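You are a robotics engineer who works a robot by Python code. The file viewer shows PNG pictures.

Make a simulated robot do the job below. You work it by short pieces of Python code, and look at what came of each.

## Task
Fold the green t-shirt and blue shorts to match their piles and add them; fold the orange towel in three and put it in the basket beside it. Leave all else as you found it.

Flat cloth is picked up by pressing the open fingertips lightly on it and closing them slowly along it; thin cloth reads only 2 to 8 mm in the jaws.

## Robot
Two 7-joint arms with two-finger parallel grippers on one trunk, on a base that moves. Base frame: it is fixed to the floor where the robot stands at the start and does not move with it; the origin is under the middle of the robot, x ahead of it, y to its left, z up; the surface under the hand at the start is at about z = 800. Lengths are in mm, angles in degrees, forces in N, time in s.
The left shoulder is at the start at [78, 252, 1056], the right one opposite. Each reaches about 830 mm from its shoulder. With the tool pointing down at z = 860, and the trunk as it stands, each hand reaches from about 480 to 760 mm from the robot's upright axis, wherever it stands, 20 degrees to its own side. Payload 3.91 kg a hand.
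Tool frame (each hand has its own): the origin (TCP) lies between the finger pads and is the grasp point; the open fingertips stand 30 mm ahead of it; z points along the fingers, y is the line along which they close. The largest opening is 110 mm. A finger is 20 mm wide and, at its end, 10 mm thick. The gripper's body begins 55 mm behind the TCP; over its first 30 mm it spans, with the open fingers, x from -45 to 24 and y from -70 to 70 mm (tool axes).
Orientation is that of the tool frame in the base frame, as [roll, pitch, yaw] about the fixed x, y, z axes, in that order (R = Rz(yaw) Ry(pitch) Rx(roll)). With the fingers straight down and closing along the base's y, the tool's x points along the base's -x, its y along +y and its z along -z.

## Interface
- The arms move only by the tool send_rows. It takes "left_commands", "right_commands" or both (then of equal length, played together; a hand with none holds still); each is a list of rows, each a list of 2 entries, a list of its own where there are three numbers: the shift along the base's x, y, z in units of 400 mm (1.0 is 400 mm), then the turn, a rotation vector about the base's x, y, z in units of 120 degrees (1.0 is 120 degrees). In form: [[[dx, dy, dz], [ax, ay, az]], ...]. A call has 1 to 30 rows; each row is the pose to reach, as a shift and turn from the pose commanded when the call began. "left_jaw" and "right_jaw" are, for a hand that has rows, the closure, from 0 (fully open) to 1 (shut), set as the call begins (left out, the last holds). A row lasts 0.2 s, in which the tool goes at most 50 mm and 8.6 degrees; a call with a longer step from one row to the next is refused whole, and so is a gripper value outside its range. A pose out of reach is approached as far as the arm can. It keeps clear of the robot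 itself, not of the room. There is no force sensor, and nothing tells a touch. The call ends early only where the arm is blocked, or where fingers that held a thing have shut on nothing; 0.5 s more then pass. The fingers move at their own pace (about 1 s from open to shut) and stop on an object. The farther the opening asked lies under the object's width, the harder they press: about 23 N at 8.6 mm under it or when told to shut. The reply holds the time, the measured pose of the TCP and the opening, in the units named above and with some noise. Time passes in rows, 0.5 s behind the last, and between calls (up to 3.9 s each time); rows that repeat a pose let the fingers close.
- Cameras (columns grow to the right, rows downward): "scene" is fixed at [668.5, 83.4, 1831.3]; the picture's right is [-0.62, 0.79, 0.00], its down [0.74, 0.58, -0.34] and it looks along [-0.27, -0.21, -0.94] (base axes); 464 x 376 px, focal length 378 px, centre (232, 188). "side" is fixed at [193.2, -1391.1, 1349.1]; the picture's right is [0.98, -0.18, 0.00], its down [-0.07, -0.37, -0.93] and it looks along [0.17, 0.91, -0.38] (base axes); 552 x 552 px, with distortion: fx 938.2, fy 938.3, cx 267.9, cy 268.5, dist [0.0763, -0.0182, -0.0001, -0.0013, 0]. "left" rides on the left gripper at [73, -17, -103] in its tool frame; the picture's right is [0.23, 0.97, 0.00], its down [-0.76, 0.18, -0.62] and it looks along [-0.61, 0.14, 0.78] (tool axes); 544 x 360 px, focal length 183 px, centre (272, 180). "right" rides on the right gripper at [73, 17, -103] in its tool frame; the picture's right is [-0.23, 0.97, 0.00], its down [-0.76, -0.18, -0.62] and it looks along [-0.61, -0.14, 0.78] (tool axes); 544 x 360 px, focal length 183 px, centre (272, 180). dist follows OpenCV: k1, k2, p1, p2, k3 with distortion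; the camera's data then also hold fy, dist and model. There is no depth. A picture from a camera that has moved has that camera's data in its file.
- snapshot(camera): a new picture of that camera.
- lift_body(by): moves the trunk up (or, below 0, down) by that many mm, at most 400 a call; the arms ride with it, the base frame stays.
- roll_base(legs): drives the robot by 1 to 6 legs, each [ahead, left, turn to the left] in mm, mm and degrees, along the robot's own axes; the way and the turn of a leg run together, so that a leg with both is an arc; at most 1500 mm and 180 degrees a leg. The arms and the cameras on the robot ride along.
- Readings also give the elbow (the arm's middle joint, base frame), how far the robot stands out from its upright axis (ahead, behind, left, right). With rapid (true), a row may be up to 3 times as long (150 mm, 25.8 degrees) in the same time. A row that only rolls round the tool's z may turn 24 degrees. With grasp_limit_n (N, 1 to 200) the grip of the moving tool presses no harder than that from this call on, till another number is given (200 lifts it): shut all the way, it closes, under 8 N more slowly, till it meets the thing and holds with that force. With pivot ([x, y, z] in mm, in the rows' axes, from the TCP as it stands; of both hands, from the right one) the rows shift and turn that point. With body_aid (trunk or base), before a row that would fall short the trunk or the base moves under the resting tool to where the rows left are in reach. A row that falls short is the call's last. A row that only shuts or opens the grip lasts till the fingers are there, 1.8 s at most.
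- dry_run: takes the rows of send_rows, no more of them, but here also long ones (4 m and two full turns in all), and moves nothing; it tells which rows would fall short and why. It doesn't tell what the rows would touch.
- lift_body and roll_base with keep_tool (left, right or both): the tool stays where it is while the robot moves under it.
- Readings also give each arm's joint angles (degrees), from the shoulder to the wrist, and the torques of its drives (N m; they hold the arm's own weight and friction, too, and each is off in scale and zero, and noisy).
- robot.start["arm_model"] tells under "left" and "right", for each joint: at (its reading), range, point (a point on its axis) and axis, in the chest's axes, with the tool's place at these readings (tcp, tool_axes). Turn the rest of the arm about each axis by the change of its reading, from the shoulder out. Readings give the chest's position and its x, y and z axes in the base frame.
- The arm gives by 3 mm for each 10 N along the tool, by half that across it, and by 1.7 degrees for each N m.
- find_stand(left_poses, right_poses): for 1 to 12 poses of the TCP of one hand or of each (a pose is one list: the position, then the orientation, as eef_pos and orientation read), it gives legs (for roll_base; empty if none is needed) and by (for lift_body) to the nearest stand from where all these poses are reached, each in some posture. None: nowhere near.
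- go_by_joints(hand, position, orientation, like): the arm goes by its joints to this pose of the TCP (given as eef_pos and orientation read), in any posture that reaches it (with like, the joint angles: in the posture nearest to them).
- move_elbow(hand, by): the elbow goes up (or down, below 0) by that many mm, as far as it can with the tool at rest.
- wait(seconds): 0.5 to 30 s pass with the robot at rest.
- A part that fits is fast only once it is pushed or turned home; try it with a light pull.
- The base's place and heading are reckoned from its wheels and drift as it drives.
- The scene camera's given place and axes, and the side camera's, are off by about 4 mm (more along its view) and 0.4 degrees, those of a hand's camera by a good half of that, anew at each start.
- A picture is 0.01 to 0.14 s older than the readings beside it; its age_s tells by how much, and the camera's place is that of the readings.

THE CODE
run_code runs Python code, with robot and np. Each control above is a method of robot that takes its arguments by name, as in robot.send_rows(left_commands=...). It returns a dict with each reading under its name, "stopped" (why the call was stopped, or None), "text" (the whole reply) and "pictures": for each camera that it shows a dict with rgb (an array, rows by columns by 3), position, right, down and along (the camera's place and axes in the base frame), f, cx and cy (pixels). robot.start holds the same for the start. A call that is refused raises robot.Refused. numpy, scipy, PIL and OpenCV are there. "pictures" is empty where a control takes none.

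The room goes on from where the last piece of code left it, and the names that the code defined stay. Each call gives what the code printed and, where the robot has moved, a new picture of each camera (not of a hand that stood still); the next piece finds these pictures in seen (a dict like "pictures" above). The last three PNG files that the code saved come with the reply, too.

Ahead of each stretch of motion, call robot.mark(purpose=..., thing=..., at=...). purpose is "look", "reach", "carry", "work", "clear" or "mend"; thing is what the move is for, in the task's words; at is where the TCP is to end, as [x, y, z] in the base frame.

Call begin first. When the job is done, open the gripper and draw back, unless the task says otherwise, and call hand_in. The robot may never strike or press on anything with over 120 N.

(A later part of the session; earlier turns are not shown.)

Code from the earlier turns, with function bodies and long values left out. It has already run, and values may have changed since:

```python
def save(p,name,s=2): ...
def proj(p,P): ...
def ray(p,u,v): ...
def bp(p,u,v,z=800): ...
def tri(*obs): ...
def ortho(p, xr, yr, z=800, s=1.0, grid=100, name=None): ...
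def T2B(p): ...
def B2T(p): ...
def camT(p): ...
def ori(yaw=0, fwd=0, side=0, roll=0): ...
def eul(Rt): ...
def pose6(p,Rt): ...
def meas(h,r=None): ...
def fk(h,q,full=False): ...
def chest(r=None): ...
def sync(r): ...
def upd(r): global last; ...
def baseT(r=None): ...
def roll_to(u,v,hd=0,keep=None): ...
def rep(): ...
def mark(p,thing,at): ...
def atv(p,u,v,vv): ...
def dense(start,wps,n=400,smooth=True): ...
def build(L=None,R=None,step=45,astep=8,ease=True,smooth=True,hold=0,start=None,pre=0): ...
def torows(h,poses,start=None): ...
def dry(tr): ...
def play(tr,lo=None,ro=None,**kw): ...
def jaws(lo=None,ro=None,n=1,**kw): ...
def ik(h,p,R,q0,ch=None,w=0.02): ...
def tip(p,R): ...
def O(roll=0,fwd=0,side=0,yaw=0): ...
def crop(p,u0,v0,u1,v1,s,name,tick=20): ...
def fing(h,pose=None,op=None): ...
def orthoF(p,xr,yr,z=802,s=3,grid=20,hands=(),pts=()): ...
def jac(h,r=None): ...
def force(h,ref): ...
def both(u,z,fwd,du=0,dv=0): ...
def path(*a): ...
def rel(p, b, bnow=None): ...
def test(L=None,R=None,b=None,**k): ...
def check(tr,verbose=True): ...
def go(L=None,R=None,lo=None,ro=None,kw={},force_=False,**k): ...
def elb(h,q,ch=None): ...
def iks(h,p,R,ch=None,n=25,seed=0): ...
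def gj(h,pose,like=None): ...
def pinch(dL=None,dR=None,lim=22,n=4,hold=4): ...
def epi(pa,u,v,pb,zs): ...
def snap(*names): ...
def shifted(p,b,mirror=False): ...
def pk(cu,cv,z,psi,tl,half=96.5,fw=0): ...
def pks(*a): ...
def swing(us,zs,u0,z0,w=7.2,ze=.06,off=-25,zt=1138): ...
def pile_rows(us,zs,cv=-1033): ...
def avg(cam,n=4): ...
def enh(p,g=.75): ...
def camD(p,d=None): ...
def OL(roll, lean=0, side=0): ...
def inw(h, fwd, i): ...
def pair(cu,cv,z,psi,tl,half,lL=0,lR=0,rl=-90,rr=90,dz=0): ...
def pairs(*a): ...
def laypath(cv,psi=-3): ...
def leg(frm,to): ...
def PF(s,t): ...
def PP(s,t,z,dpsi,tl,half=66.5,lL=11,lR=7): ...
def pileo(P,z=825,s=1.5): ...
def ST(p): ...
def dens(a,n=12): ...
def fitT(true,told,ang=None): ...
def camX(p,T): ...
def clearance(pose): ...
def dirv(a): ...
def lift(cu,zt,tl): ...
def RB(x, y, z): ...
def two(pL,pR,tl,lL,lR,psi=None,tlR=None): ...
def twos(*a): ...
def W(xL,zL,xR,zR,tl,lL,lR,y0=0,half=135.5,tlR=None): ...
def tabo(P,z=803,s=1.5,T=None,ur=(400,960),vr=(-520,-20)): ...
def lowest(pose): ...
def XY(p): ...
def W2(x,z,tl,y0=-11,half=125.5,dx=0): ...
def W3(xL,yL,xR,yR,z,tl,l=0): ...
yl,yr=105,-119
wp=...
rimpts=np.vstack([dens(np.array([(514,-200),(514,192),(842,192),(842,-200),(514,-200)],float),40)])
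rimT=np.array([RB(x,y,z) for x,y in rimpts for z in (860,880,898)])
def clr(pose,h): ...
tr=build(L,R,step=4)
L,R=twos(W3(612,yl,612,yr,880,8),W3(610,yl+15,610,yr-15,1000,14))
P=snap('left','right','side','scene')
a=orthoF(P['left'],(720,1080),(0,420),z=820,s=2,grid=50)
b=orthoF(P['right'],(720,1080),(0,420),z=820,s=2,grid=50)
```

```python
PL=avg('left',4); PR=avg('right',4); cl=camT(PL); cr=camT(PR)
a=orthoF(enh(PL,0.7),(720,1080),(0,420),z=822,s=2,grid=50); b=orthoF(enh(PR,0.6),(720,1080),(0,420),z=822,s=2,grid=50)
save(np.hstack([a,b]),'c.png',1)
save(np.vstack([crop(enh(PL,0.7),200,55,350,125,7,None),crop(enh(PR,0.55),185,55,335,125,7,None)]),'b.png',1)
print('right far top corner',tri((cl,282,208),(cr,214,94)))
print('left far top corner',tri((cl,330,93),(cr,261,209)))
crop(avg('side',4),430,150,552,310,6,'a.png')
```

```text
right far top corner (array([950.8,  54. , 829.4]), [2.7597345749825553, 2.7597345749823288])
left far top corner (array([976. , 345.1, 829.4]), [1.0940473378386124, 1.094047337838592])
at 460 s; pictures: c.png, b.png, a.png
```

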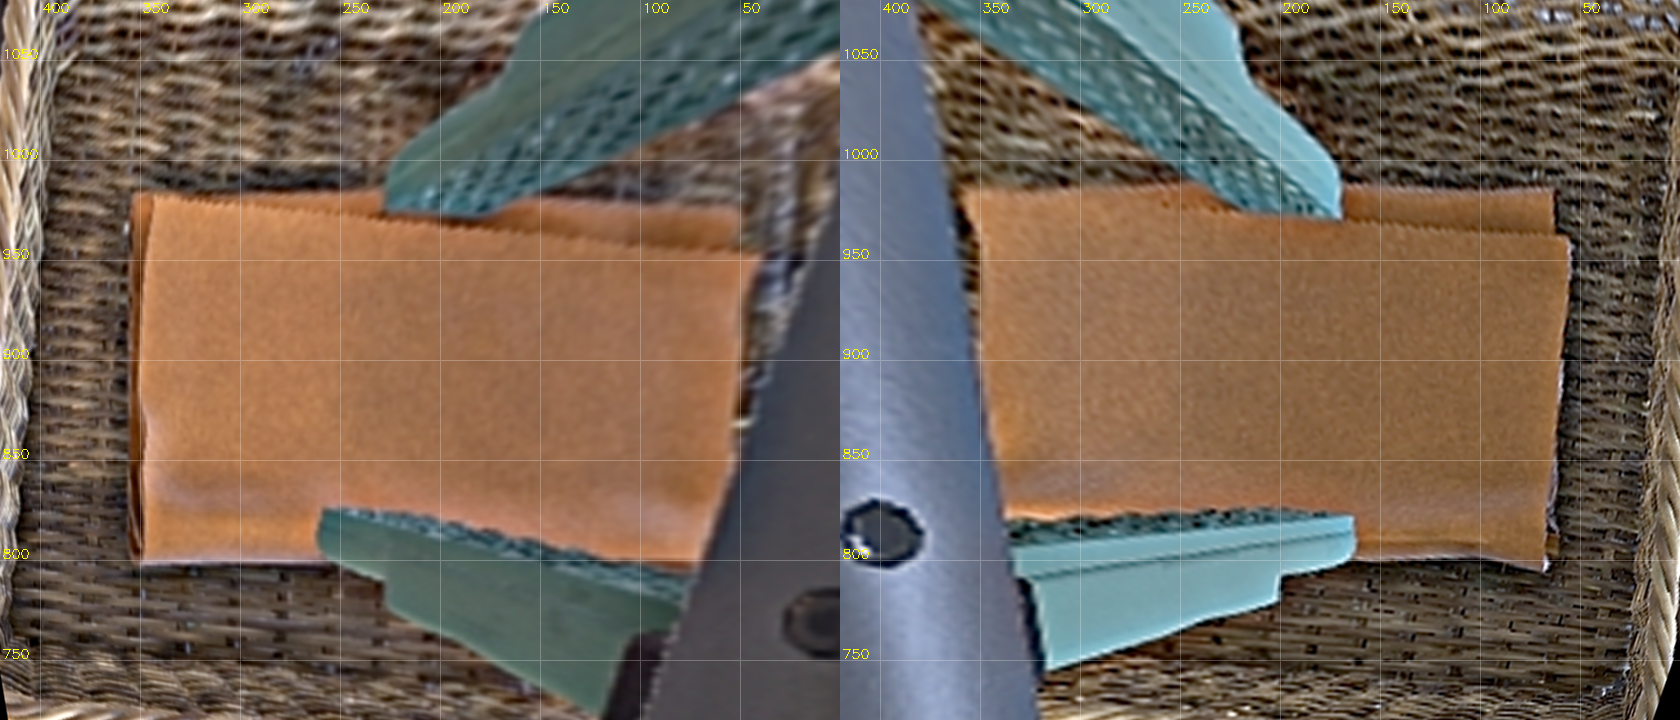

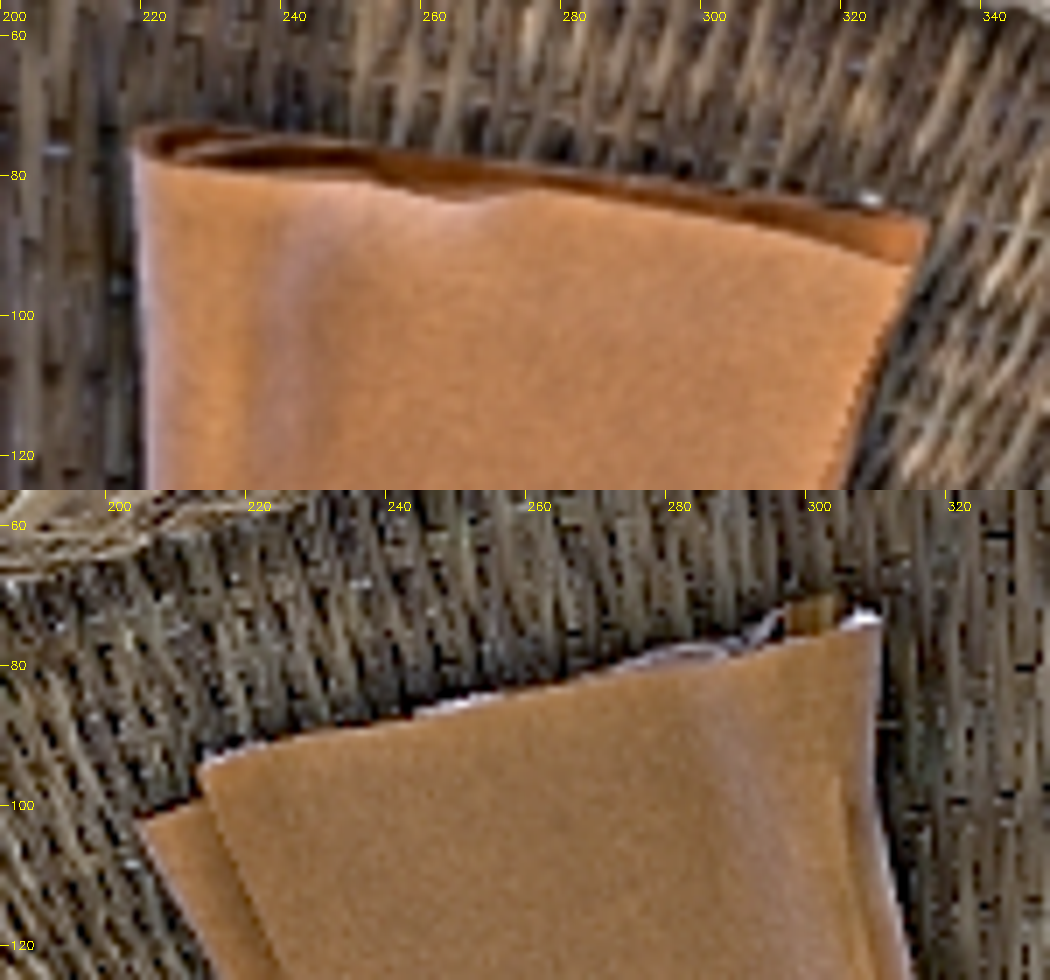

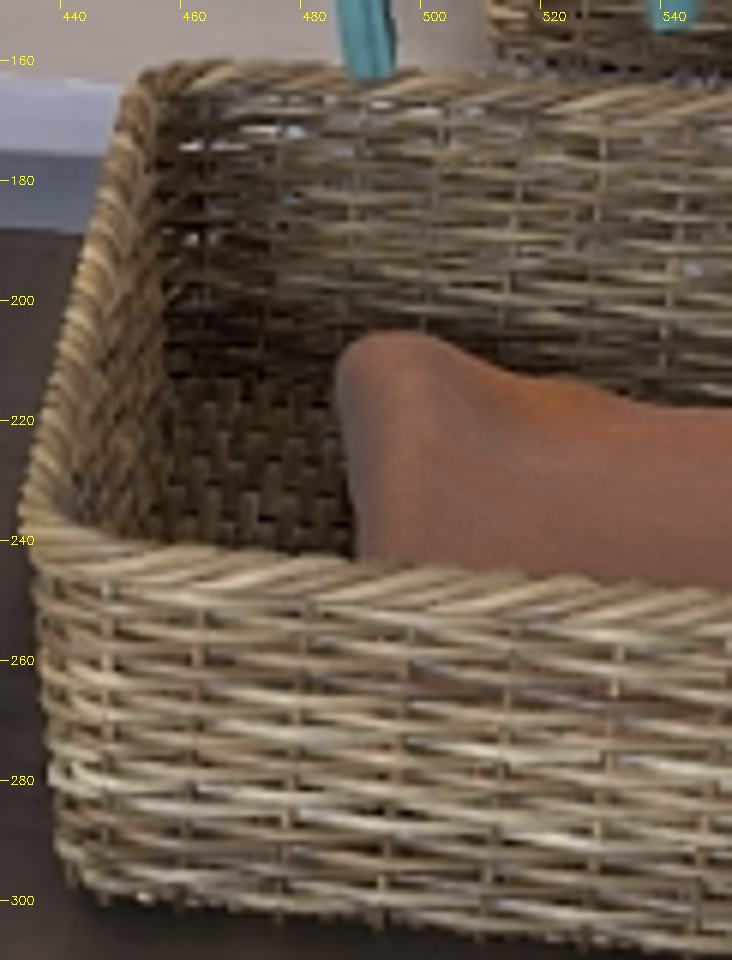

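```python
mark('clear','orange towel',RB(300,-7,1070))
L,R=twos(W3(520,170,520,-170,1040,14))
go(L,R,lo=110,ro=110,step=35)
r=upd(robot.roll_base(legs=[[-230,0,0]])); sync(r); print(r['stopped']); rep()
S1=avg('scene',5); save(S1,'a.png',2); save(avg('side',3),'b.png',2)
```

```text
left at [ 742.3  394.8 1069.6] err [-0.3  0.7  0.5] ang 0.2 open 110.0
right at [ 714.9   55.4 1069.5] err [-0.5  0.2  0.4] ang 0.1 open 109.8
None
left [ 512.8  412.5 1069.7] z [ 0.2 -0.  -1. ] y [ 1.  -0.1  0.2] open 110.0 q [140, 38, -79, 104, 96, -102, -23] elb [ 364.  689. 1154.]
right [ 485.1   73.3 1069.5] z [ 0.2 -0.  -1. ] y [-1.   0.1 -0.2] open 109.8 q [139, 38, -78, 104, 96, -103, -24] elb [ 293. -174. 1150.]
t 463.3 base [-15.4 286.6  -4.6] chest [  47.  281. 1073.] out [580.0, 310.0, 500.0, 500.0] trunk [-325.0, 189.0]
at 463 s; pictures: scene, right, left, side, a.png, b.png
```

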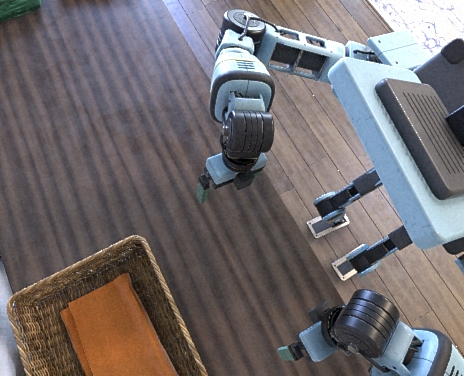

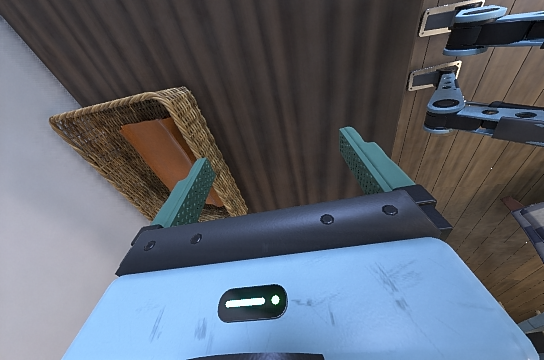

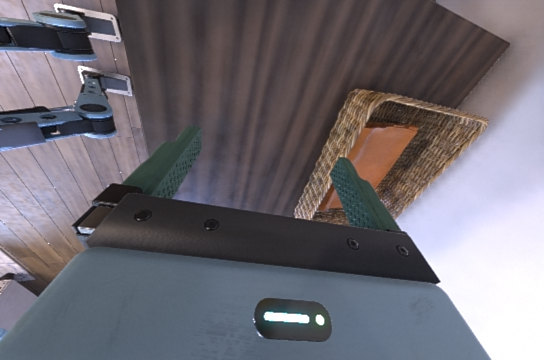

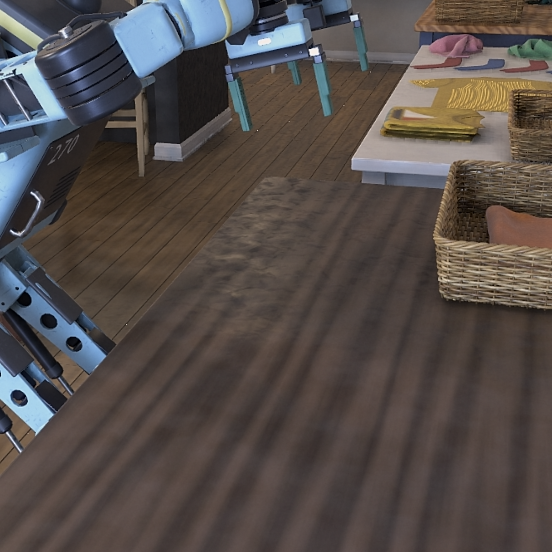

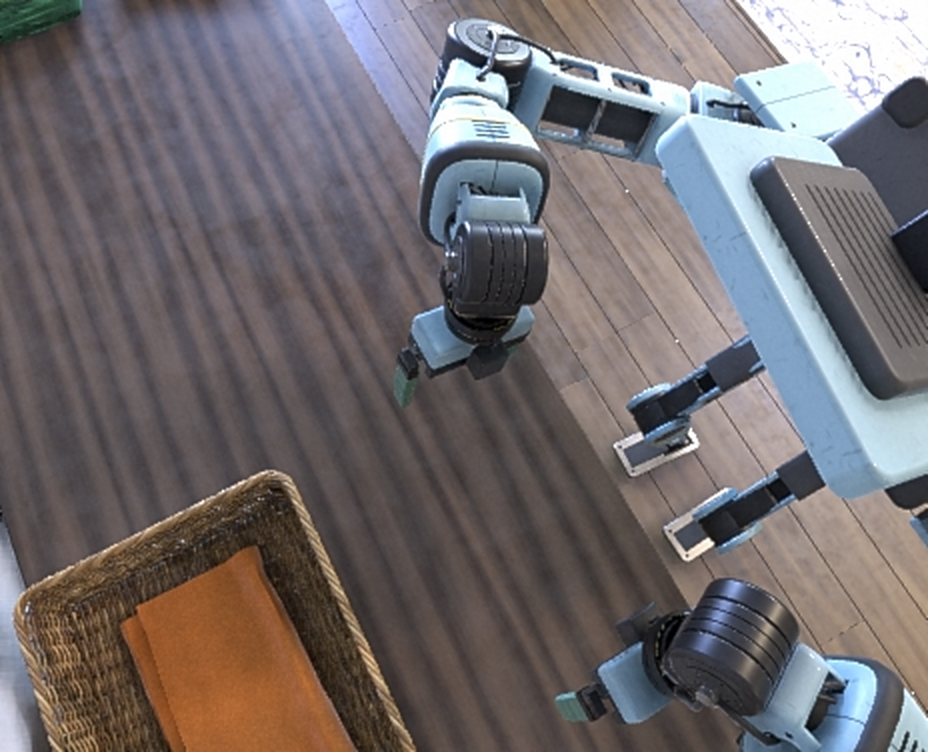

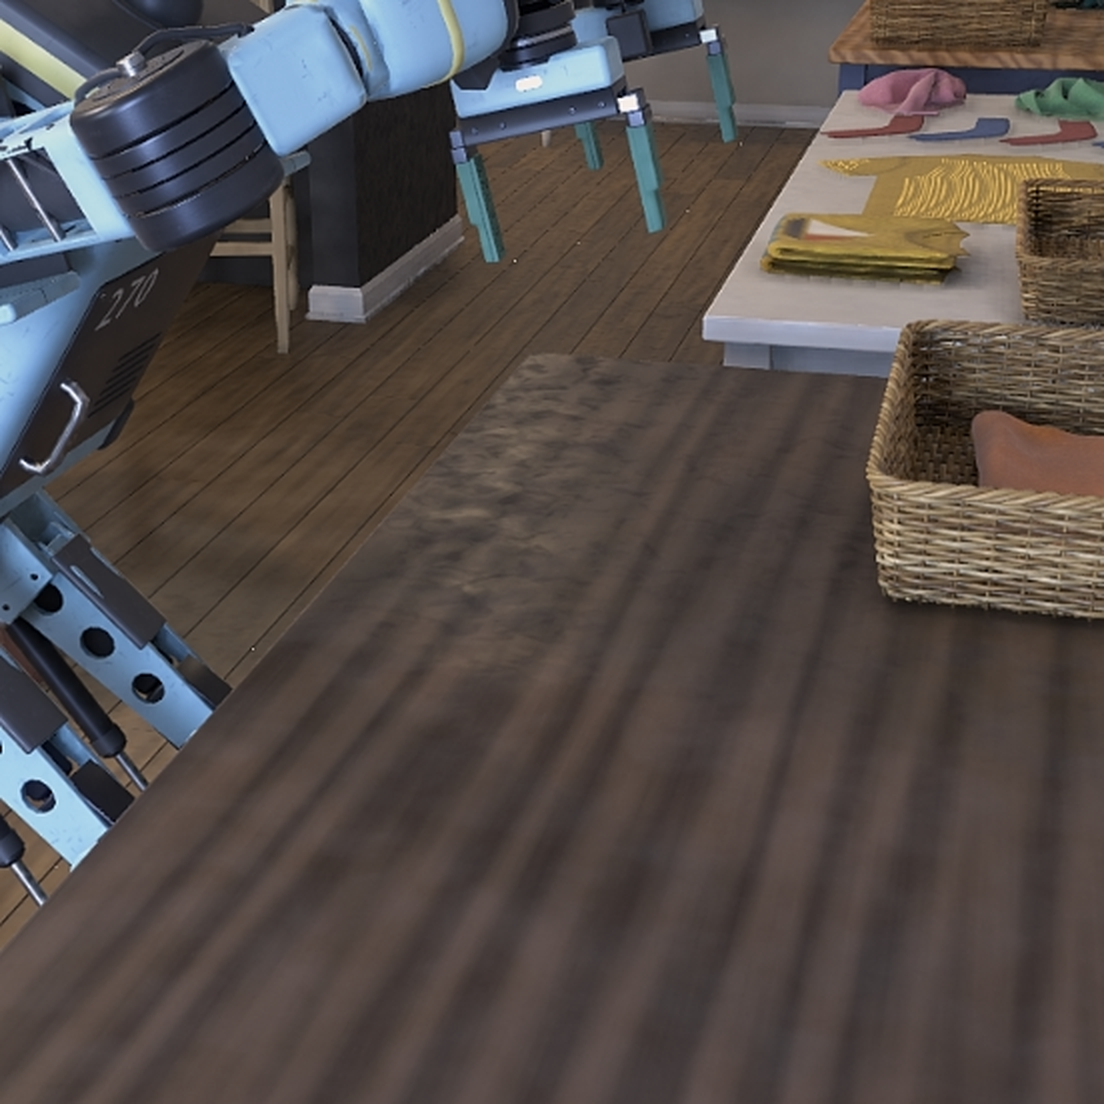

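Request:
hand_in()

```text
Handed in.
```

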